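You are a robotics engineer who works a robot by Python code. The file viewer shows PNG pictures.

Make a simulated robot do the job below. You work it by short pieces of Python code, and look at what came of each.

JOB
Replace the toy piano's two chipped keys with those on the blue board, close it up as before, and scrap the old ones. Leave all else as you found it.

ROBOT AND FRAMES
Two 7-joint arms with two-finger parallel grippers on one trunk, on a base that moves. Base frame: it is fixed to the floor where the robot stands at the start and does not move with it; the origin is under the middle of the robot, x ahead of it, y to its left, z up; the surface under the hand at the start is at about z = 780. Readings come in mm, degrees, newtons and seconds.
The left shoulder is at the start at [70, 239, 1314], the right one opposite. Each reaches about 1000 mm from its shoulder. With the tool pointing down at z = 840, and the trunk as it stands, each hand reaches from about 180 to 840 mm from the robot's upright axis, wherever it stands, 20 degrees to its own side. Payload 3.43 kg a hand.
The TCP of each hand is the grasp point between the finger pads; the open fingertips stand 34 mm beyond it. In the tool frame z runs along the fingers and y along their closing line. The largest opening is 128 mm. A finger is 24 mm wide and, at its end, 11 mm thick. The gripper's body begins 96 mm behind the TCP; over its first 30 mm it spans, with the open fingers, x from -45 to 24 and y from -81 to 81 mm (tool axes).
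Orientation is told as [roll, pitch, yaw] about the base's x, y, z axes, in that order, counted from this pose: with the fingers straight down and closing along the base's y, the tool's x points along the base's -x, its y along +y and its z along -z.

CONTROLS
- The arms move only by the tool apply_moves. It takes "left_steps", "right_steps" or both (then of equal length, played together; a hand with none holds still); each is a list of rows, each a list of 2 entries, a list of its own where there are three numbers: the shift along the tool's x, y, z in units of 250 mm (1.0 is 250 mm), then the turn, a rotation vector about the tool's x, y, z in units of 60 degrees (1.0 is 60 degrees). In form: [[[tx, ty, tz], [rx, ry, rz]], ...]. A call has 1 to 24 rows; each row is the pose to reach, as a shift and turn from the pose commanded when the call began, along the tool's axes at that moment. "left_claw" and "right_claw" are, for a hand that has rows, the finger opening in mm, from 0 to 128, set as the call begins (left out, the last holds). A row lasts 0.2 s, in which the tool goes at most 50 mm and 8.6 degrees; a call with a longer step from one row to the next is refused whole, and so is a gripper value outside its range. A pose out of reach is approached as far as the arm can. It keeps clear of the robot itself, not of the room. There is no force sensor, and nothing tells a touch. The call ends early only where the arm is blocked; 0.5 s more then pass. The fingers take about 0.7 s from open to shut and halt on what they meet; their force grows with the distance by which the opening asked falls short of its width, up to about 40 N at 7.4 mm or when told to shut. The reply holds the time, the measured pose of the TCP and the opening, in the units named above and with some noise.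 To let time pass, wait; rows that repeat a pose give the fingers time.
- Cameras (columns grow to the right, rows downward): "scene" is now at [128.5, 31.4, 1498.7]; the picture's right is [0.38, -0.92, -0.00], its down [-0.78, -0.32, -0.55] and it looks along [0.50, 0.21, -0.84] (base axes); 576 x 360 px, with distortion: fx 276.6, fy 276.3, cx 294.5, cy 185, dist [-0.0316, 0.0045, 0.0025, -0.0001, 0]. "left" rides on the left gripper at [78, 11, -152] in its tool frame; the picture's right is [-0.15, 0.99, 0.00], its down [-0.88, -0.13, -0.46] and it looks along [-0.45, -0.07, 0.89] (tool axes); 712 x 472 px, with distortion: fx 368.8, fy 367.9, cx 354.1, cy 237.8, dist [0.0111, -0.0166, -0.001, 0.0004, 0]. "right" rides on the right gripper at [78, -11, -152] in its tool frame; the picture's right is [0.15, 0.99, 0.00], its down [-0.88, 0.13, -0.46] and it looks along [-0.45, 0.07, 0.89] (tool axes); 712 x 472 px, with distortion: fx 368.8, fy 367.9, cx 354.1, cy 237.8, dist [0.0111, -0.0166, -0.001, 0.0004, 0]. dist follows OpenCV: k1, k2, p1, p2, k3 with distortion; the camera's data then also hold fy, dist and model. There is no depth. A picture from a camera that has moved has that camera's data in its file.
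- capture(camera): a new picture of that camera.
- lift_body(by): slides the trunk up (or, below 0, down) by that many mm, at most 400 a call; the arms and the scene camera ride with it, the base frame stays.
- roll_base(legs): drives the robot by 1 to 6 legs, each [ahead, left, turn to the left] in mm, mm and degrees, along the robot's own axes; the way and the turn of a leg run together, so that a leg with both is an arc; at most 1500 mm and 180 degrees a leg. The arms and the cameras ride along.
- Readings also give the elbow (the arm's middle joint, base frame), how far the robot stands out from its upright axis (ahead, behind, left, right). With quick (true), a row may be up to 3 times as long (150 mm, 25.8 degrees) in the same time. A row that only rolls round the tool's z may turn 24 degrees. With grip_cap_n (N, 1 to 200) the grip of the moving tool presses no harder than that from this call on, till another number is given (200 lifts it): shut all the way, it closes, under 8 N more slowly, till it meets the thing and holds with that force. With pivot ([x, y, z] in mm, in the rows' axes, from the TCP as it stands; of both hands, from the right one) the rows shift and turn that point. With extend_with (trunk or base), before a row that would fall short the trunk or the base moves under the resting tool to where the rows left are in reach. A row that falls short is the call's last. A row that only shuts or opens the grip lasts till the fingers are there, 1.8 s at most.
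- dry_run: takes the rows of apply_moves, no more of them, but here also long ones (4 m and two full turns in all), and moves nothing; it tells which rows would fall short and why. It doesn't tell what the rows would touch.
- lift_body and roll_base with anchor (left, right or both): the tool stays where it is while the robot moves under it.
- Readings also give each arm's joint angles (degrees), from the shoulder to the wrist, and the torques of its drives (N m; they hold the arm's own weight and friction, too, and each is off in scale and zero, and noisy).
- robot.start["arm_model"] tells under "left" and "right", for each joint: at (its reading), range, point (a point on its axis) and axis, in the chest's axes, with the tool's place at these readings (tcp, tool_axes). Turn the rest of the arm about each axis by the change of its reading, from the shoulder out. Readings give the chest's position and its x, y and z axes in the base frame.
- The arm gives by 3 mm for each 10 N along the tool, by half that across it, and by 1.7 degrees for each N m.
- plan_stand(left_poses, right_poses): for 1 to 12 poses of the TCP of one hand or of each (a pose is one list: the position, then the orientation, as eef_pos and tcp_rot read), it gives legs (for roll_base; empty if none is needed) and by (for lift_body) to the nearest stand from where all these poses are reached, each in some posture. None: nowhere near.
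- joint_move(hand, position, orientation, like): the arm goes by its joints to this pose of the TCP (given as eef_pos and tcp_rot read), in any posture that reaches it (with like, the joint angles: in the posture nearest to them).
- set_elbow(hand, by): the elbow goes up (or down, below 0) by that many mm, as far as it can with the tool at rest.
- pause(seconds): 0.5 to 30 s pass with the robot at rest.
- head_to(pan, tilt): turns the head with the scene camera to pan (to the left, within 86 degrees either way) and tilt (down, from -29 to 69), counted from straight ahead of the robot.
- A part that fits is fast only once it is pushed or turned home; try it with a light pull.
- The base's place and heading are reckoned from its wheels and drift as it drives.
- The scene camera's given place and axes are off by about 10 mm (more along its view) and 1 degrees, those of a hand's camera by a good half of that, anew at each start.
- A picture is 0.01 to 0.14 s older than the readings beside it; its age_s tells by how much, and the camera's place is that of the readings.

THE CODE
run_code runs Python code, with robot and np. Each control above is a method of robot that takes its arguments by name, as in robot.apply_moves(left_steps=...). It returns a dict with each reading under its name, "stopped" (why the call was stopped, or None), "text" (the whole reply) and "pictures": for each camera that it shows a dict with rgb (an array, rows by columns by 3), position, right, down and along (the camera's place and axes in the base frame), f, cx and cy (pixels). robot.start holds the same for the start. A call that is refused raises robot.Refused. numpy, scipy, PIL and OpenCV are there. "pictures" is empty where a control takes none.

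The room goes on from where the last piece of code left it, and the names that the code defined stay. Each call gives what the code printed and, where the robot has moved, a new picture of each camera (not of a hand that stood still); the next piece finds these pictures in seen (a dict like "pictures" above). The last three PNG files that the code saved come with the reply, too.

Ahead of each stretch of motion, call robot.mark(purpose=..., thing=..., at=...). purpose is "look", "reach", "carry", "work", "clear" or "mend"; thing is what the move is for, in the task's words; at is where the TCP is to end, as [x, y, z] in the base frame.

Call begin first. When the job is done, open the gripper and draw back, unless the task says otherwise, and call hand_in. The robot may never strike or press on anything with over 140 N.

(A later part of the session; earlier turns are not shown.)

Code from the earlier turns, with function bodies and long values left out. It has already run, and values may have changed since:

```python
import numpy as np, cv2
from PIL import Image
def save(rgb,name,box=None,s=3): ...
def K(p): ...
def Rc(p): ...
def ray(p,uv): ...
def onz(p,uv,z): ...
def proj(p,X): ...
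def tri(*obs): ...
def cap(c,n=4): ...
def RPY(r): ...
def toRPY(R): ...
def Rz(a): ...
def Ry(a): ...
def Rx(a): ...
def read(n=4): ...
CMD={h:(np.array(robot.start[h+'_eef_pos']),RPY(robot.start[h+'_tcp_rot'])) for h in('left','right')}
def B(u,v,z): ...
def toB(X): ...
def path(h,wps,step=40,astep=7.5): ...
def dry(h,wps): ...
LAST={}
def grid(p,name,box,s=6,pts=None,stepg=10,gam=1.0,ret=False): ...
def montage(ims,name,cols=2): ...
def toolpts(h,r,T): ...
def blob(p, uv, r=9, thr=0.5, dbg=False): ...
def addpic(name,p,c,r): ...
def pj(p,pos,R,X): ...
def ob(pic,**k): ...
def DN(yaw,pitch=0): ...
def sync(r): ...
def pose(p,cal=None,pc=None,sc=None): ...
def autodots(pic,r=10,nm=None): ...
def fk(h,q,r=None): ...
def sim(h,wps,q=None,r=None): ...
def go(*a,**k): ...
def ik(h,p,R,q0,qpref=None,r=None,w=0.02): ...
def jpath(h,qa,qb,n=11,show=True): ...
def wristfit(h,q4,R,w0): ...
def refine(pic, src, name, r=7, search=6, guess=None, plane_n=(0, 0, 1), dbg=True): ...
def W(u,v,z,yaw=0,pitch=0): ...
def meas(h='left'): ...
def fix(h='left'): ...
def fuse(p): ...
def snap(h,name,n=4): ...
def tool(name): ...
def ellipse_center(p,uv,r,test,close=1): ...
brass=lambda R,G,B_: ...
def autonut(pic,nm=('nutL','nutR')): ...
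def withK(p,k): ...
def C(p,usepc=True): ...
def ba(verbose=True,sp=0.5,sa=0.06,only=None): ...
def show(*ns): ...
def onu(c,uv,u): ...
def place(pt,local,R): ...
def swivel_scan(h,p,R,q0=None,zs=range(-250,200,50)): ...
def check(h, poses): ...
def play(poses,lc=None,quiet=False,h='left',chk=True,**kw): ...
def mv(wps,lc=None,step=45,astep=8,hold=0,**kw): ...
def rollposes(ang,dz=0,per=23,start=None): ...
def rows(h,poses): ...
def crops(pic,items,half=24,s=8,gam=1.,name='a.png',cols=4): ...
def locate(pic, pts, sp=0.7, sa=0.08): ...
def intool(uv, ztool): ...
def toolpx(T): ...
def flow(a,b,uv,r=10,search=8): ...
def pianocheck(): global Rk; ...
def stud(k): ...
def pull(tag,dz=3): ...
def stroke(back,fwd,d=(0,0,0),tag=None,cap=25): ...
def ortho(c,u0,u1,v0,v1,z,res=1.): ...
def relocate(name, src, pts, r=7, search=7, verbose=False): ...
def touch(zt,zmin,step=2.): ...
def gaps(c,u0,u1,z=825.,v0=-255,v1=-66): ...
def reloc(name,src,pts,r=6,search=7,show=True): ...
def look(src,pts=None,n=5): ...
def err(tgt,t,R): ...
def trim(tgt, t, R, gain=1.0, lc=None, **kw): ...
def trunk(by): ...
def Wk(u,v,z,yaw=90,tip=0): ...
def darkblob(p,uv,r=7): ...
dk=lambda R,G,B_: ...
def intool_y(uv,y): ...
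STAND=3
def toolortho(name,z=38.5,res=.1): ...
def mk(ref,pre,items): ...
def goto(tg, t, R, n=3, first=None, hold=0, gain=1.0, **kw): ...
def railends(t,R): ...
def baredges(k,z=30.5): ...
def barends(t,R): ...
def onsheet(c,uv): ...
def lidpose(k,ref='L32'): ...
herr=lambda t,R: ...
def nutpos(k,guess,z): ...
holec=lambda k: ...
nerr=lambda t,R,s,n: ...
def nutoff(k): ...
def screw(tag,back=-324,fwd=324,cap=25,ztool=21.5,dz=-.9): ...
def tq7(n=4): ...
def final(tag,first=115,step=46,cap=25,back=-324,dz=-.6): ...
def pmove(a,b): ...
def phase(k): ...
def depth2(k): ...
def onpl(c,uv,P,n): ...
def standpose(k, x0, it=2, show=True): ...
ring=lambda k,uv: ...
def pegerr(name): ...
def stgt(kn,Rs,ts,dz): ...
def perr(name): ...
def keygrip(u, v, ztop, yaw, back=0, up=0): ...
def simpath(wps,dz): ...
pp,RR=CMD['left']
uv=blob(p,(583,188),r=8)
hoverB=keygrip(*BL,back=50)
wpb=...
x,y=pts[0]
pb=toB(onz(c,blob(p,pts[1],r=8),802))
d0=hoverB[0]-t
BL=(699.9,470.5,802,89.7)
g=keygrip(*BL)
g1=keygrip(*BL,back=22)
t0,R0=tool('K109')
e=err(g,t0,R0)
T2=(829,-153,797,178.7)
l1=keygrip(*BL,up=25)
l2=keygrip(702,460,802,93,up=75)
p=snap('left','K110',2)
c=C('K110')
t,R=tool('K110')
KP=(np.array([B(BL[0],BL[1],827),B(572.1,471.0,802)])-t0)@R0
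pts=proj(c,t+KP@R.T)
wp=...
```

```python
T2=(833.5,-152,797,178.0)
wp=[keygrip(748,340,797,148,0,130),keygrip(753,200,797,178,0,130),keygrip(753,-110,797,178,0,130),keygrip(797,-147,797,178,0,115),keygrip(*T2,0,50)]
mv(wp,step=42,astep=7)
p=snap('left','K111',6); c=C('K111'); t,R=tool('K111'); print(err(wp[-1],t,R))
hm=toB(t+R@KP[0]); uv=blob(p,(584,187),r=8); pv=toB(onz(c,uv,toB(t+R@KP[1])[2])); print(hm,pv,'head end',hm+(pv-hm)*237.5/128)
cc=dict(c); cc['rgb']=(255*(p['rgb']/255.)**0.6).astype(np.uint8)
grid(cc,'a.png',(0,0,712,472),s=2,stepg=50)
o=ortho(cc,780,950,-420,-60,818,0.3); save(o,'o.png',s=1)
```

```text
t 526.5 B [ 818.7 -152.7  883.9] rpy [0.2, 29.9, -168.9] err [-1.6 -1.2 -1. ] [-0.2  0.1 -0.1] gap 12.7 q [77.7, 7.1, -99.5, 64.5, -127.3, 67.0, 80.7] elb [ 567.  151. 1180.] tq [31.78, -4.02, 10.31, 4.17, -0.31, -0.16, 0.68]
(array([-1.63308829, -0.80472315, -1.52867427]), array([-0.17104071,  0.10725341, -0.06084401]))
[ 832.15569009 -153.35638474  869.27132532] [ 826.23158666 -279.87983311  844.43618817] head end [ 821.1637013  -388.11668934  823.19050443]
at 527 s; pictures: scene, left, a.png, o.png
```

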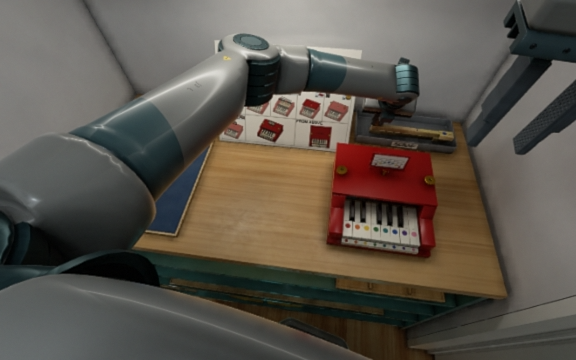

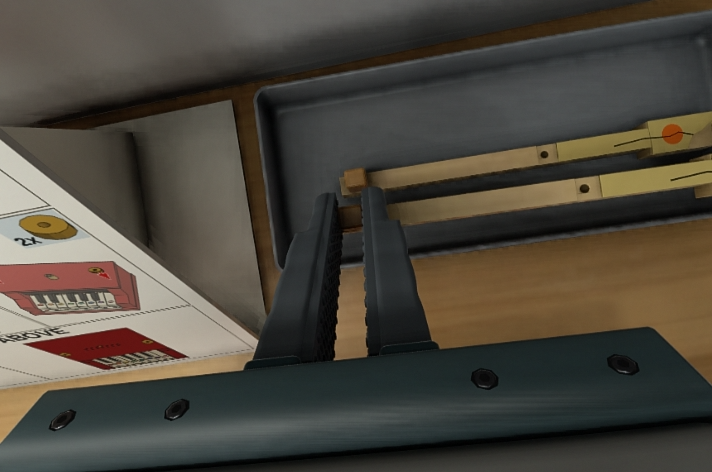

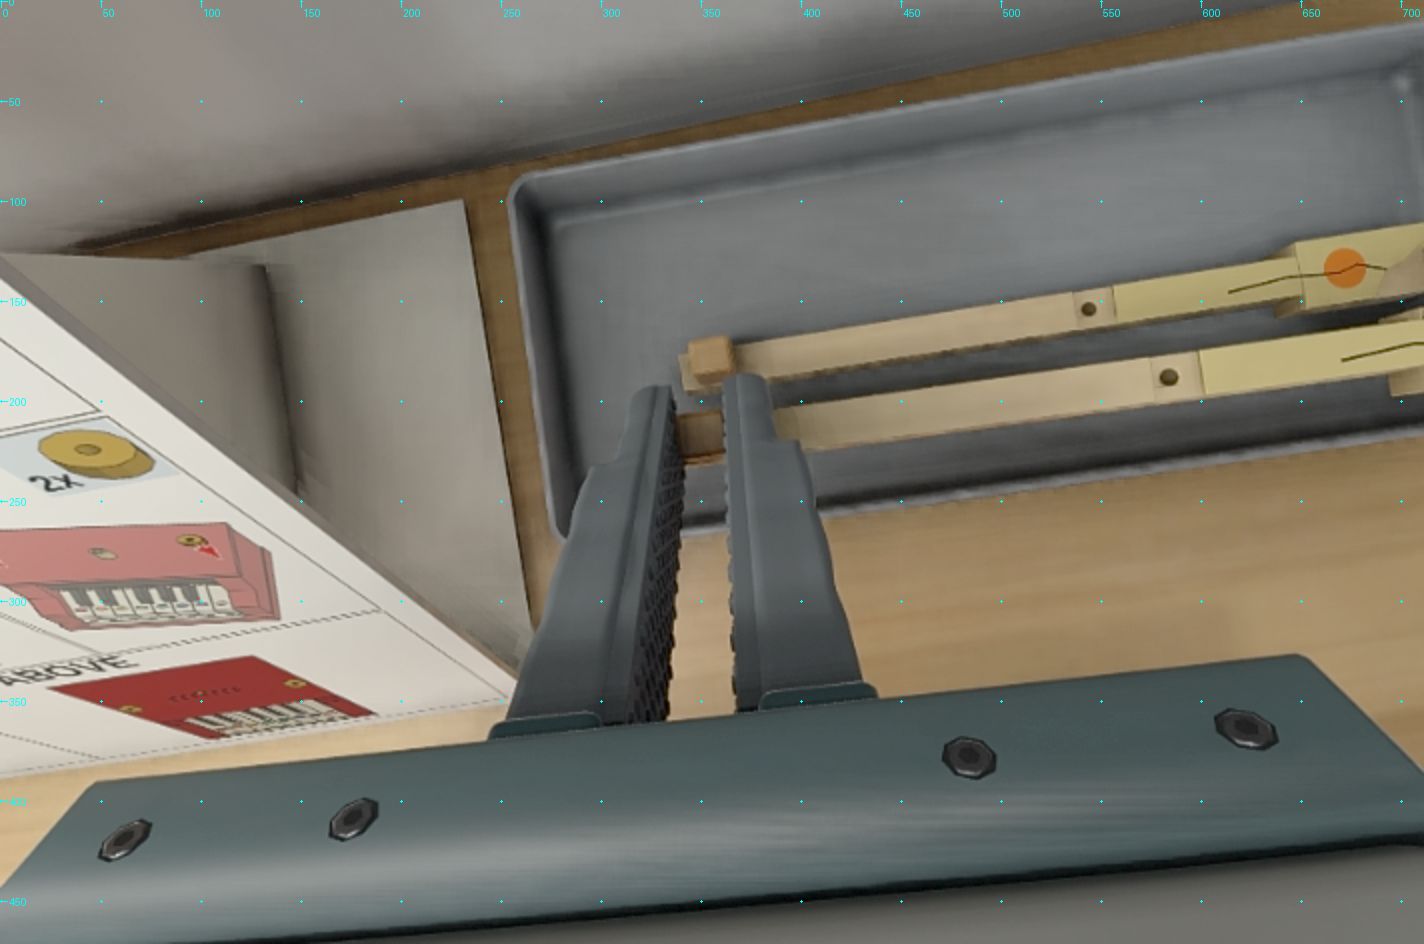

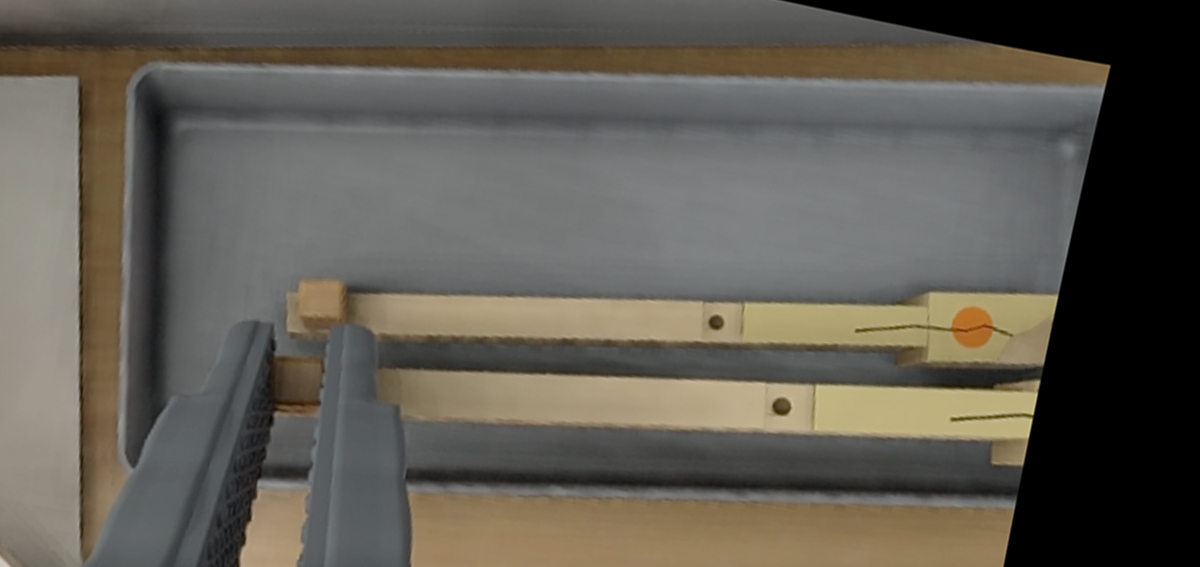

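```python
print([toB(onz(c,uv,799)).round(1) for uv in [(650,152),(710,145),(647,121)]])
pp,RR=CMD['left']; off=B(2.3,0,0)
play([(pp+off+[0,0,-18],RR),(pp+off+[0,0,-34],RR),(pp+off+[0,0,-43],RR),(pp+off+[0,0,-46.5],RR)])
p=snap('left','K112',4); c=C('K112'); t,R=tool('K112')
print([toB(x).round(1) for x in t+KP@R.T], blob(p,(584,187),r=8))
grid(p,'a.png',(200,80,712,330),s=3,stepg=20,gam=0.6)
```

```text
[array([ 845.7, -350.4,  799. ]), array([ 843.4, -388.8,  799. ]), array([ 866.4, -352.6,  799. ])]
t 527.8 B [ 820.9 -150.9  836.2] rpy [0.2, 29.9, -168.9] err [-1.7  0.7 -2.2] [-0.2  0.1 -0.1] gap 12.7 q [74.0, 5.2, -100.3, 58.9, -129.4, 63.0, 79.8] elb [ 557.  141. 1156.] tq [31.56, -4.29, 8.99, 4.11, -0.29, -0.3, 0.6]
[array([ 835.1, -152.8,  823. ]), array([ 830.9, -280.6,  798.2])] [583.88709323 188.56541337]
at 528 s; pictures: scene, left, a.png
```

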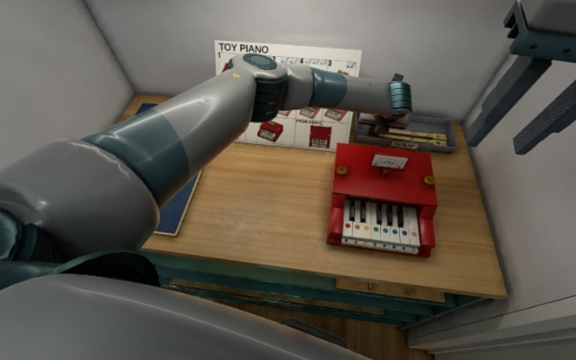

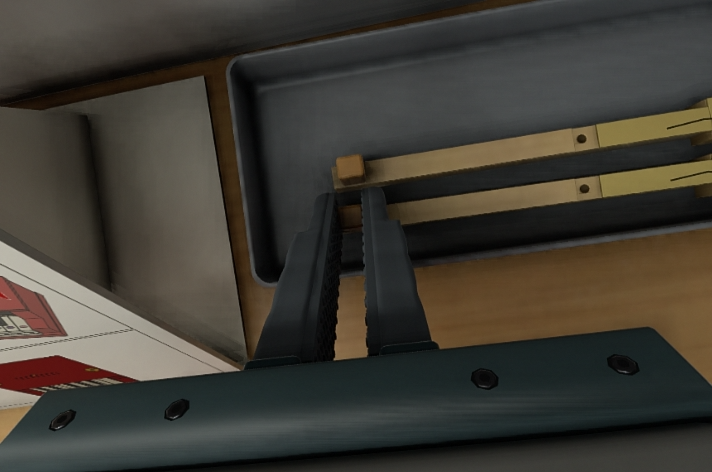

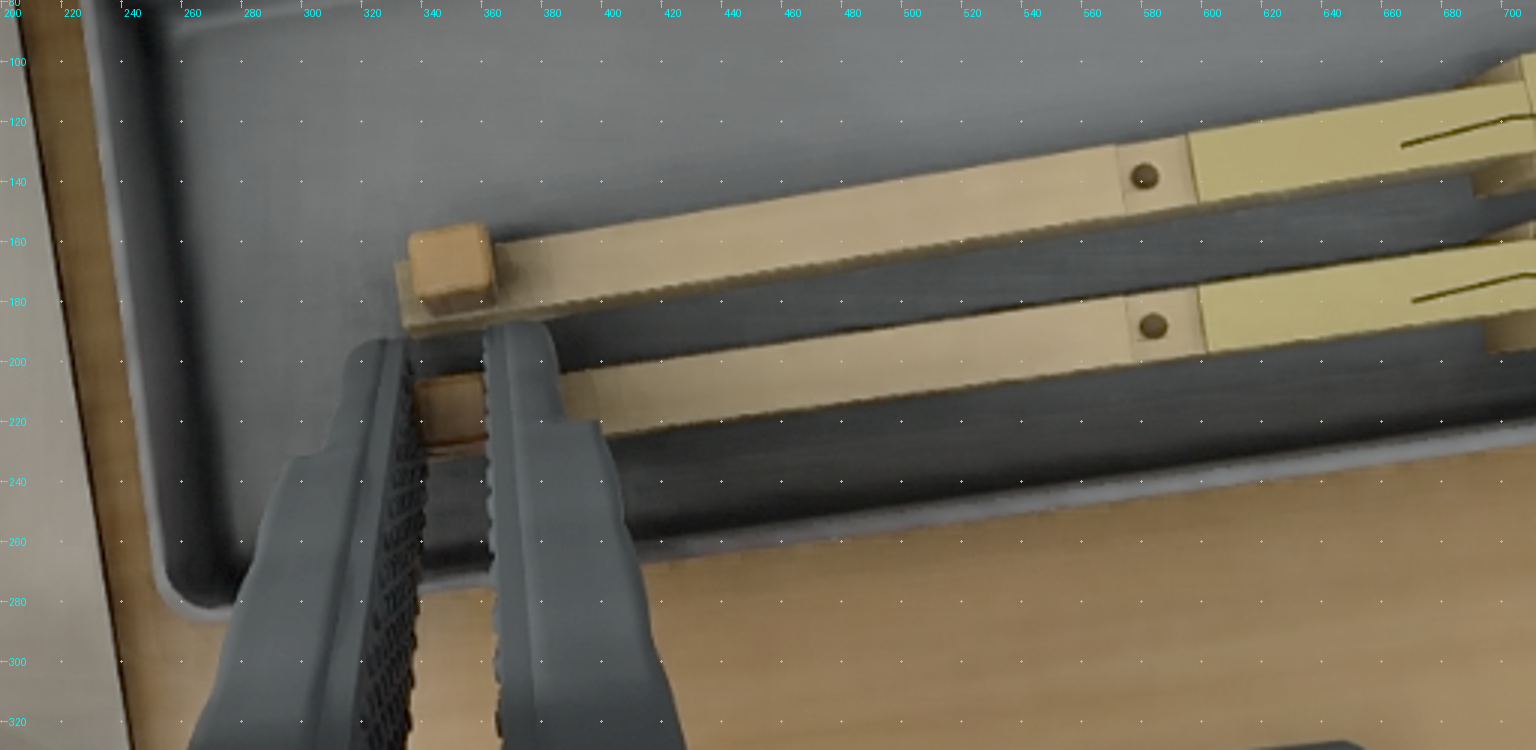

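```python
end=keygrip(690,170,797,165,0,190)
robot.mark(purpose='clear',thing='old chipped blue key in the scrap tray',at=end[0].tolist())
play([CMD['left']],lc=28,chk=False)
pp,RR=CMD['left']
mv([(pp-RR[:,2]*22+[0,0,28],RR)],step=25)
p=snap('left','K113',4); grid(p,'a.png',(0,0,712,472),s=2,stepg=50,gam=0.6)
wq=[keygrip(790,-146,797,178,0,120),keygrip(755,-90,797,177,0,145),end]
sim('left',wq)
mv(wq,lc=70,step=45,astep=8)
s=cap('scene',8); rr=cap('right',8)
save(s['rgb'],'s.png',box=(300,90,500,280),s=6); save(rr['rgb'],'r.png',box=(200,60,560,360),s=4)
```

```text
t 528.4 B [ 820.9 -150.9  835.8] rpy [0.2, 29.9, -168.9] err [-1.7  0.7 -2.6] [-0.2  0.1 -0.1] gap 27.7 q [73.9, 5.2, -100.3, 58.8, -129.3, 62.9, 79.7] elb [ 557.  141. 1156.] tq [31.38, -4.89, 9.52, 4.76, -0.28, -0.11, 0.62]
t 529.4 B [ 810.8 -150.5  885.6] rpy [0.2, 29.9, -168.9] err [-0.8  0.7  0.1] [-0.2  0.1 -0.1] gap 27.7 q [78.2, 7.7, -100.2, 67.1, -127.5, 67.7, 82.5] elb [ 570.  157. 1186.] tq [32.77, -3.71, 10.33, 4.03, -0.15, 0.06, 0.63]
left elbow v extreme 524.0 worst swivel 526.0 miss 0.0 dist 657.0 q end [  92.   61. -101.  127. -124.   70.   71.]
t 533.0 B [ 674.8  174.5 1024.8] rpy [0.0, 30.1, 178.2] err [-2.4  1.1 -0.1] [-0.  -0.1  0.1] gap 70.3 q [91.8, 61.5, -100.5, 127.9, -123.7, 70.9, 71.6] elb [ 468.  523. 1280.] tq [20.96, -2.65, 11.67, 4.28, -0.18, -0.08, 0.69]
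at 533 s; pictures: scene, left, a.png, s.png, r.png
```

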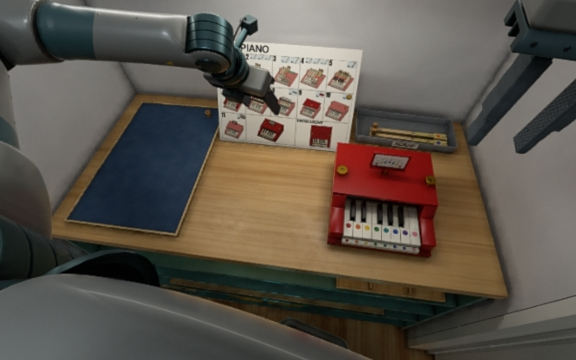

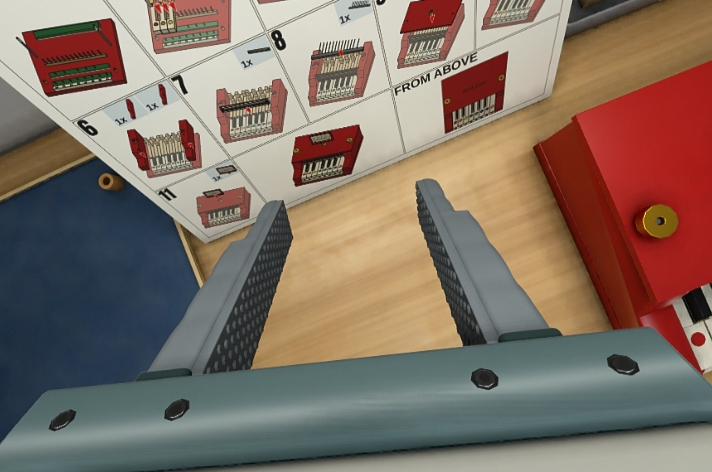

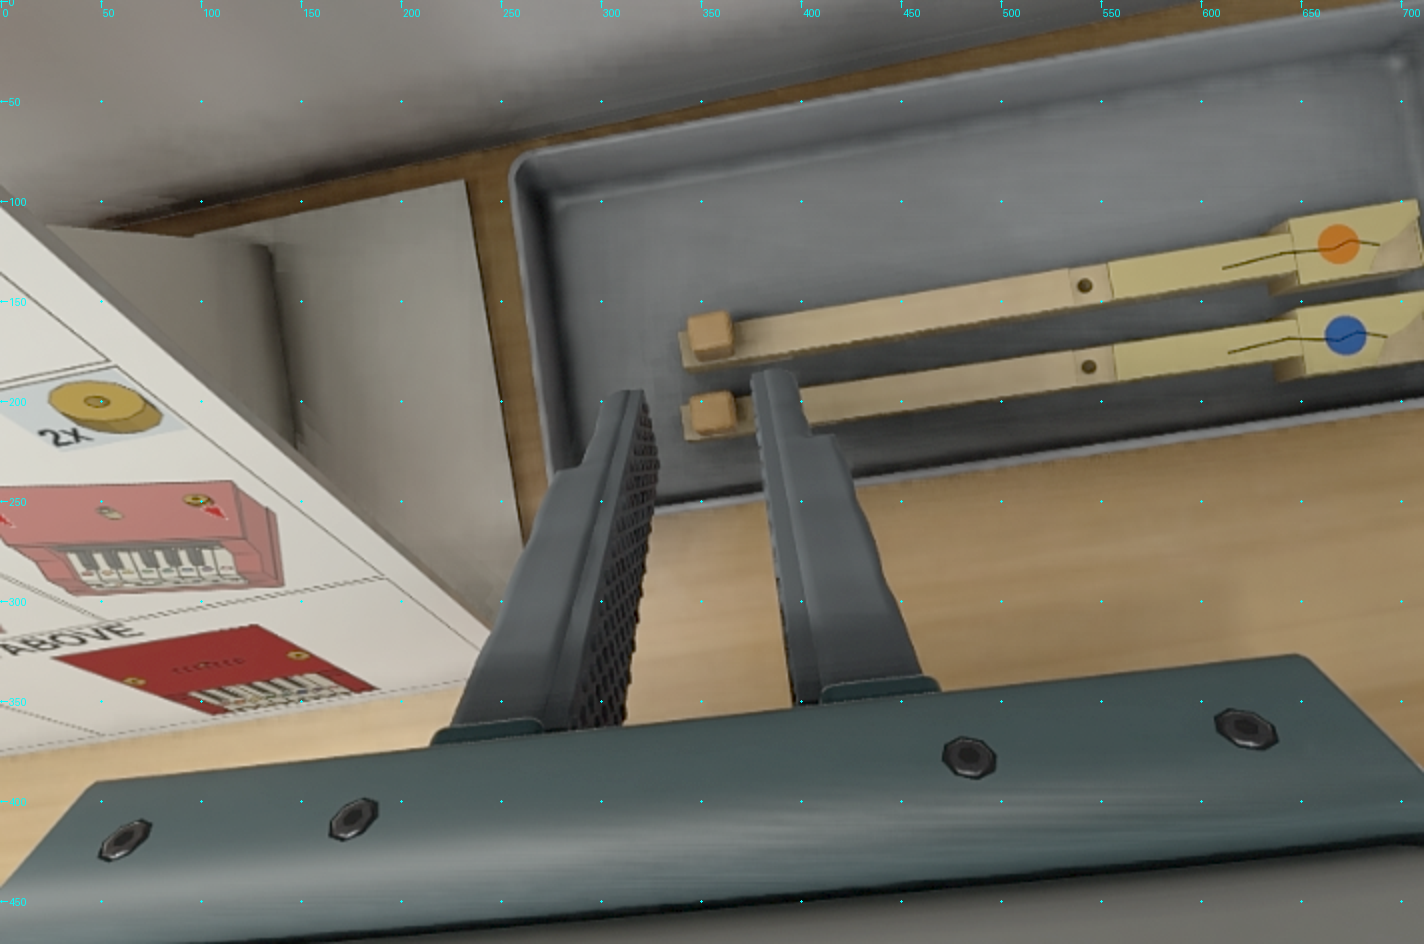

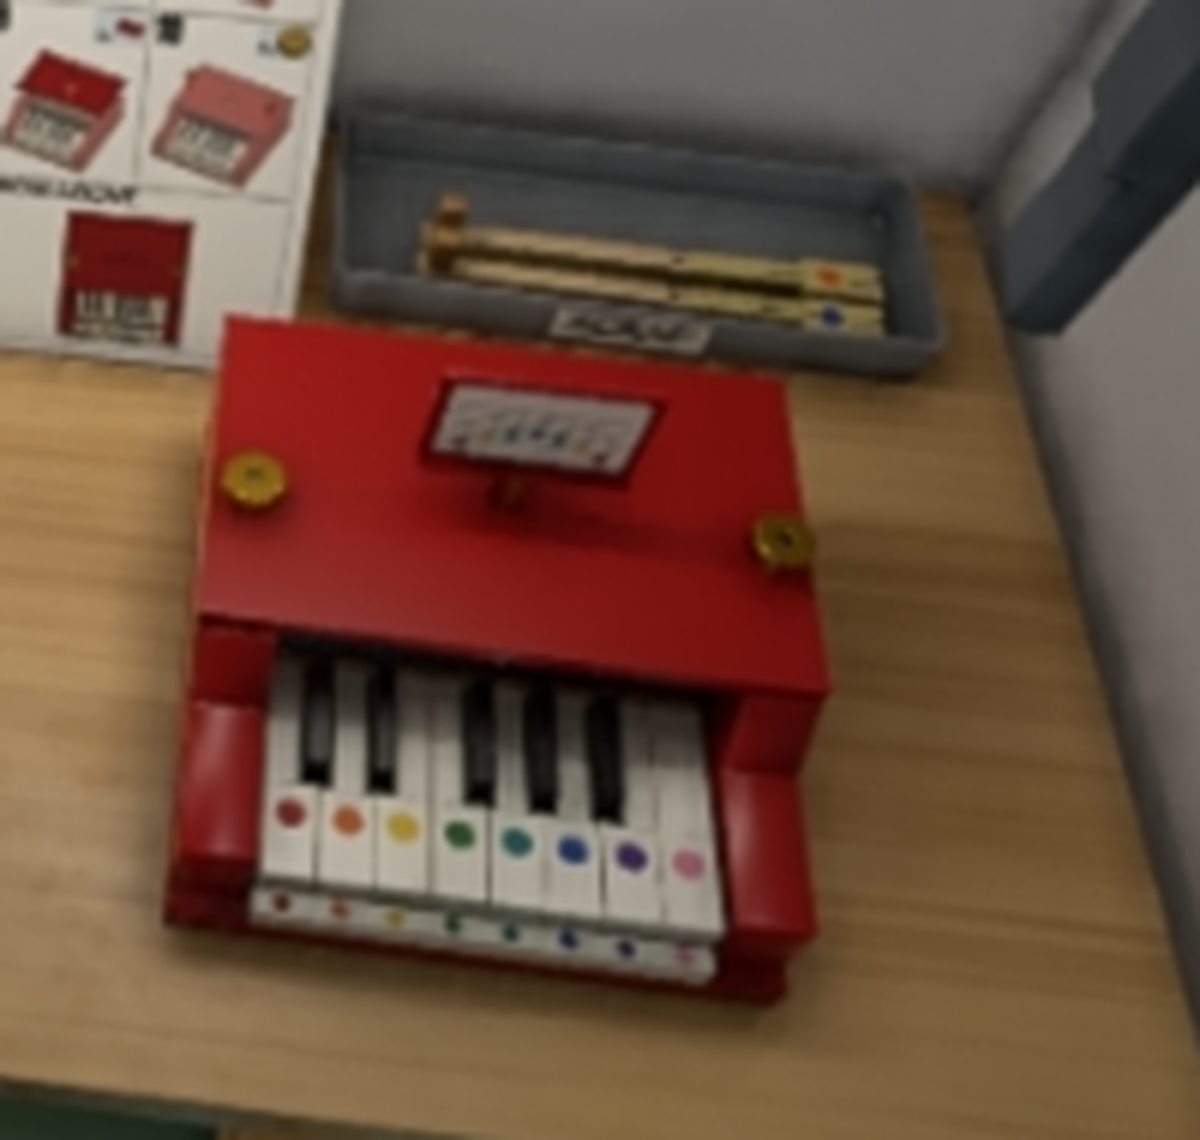

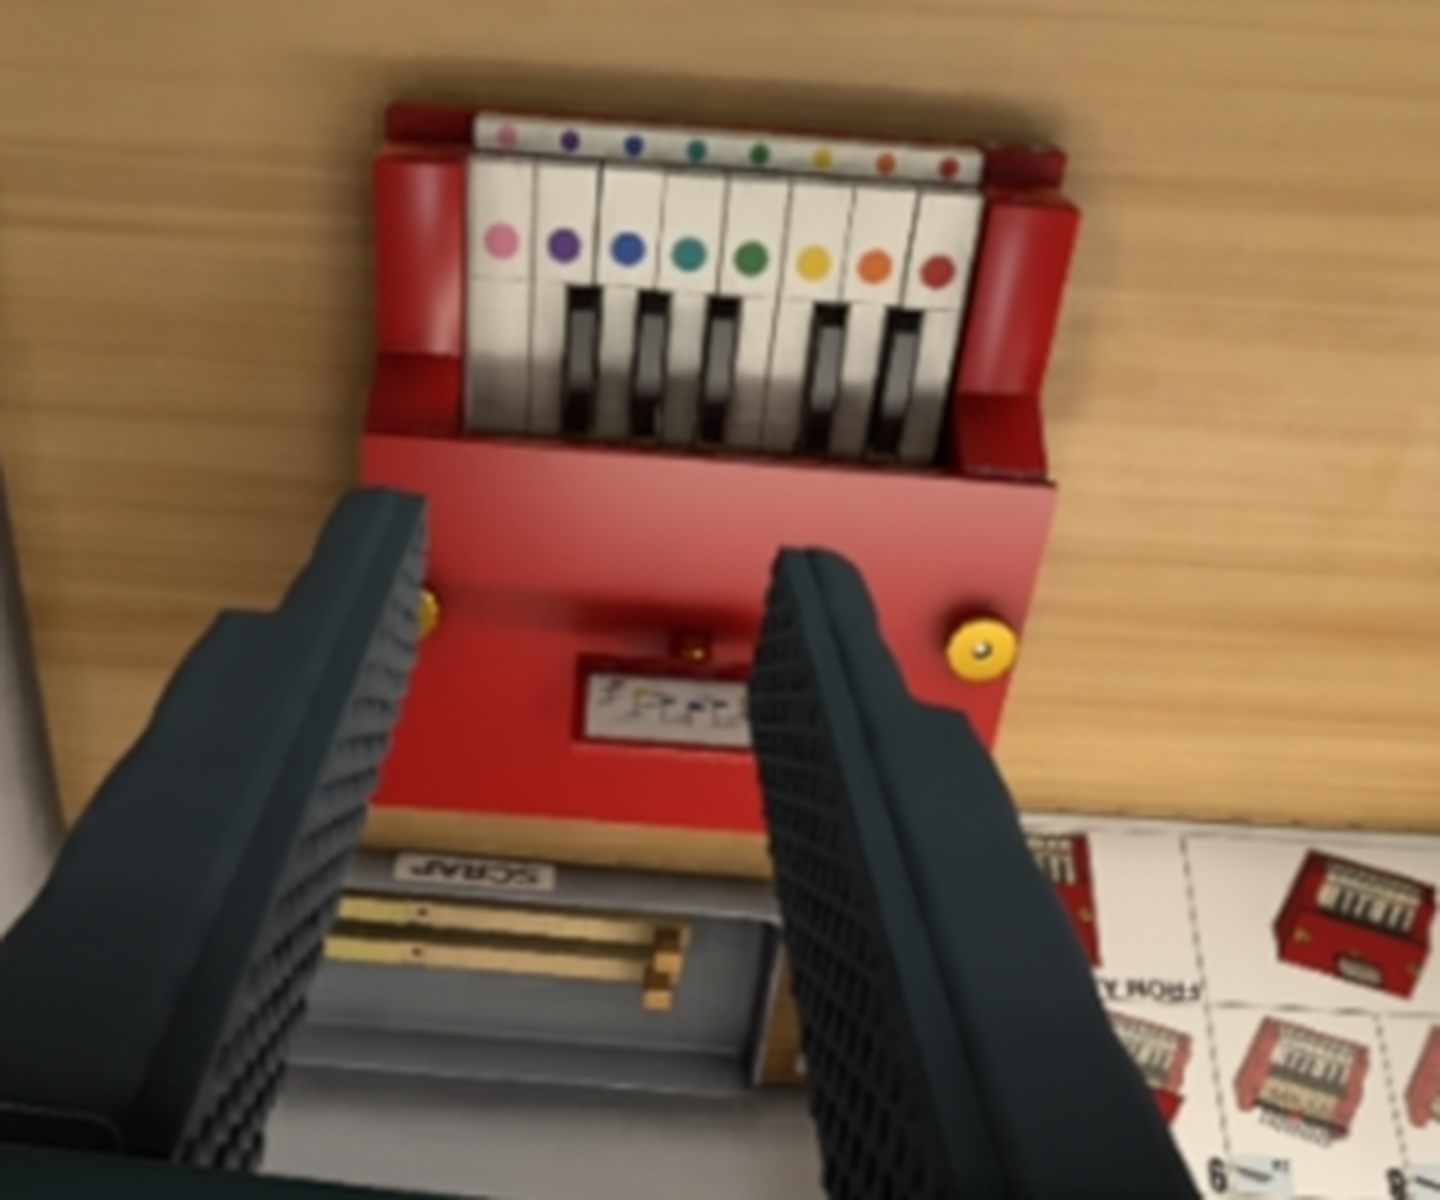

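```python
s=cap('scene',8); s['stand']=STAND
try:
    addpic('Send',s,'scene',LAST); ce=C('Send')
except Exception as e:
    print('x',e); ce=s
c0=C('S0')
a=ortho(c0,380,1000,-500,760,780,0.9); b=ortho(ce,380,1000,-500,760,780,0.9)
montage([Image.fromarray(a),Image.fromarray(b)],'m.png',cols=1)
print(LAST['left_finger_gap'],LAST['right_finger_gap'])
```

```text
70.3 44.0
at 533 s; pictures: m.png
```

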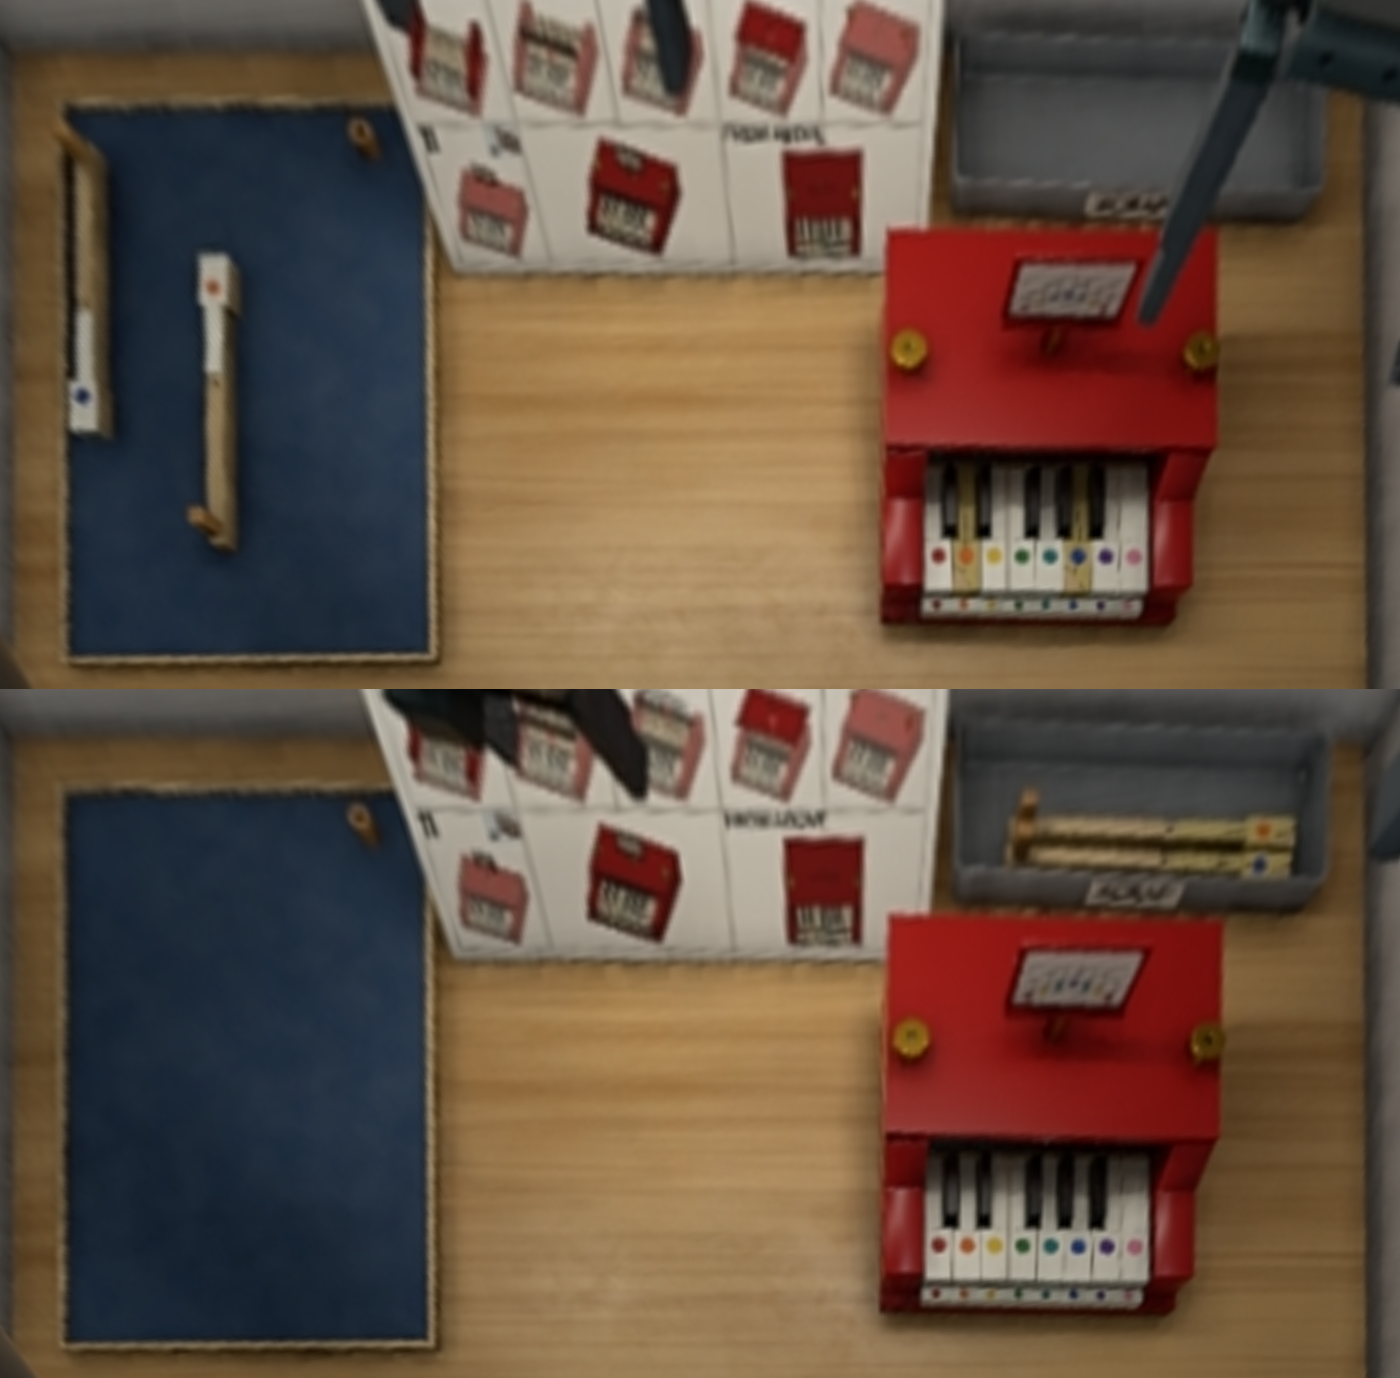

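Request:
hand_in()

```text
Handed in.
```

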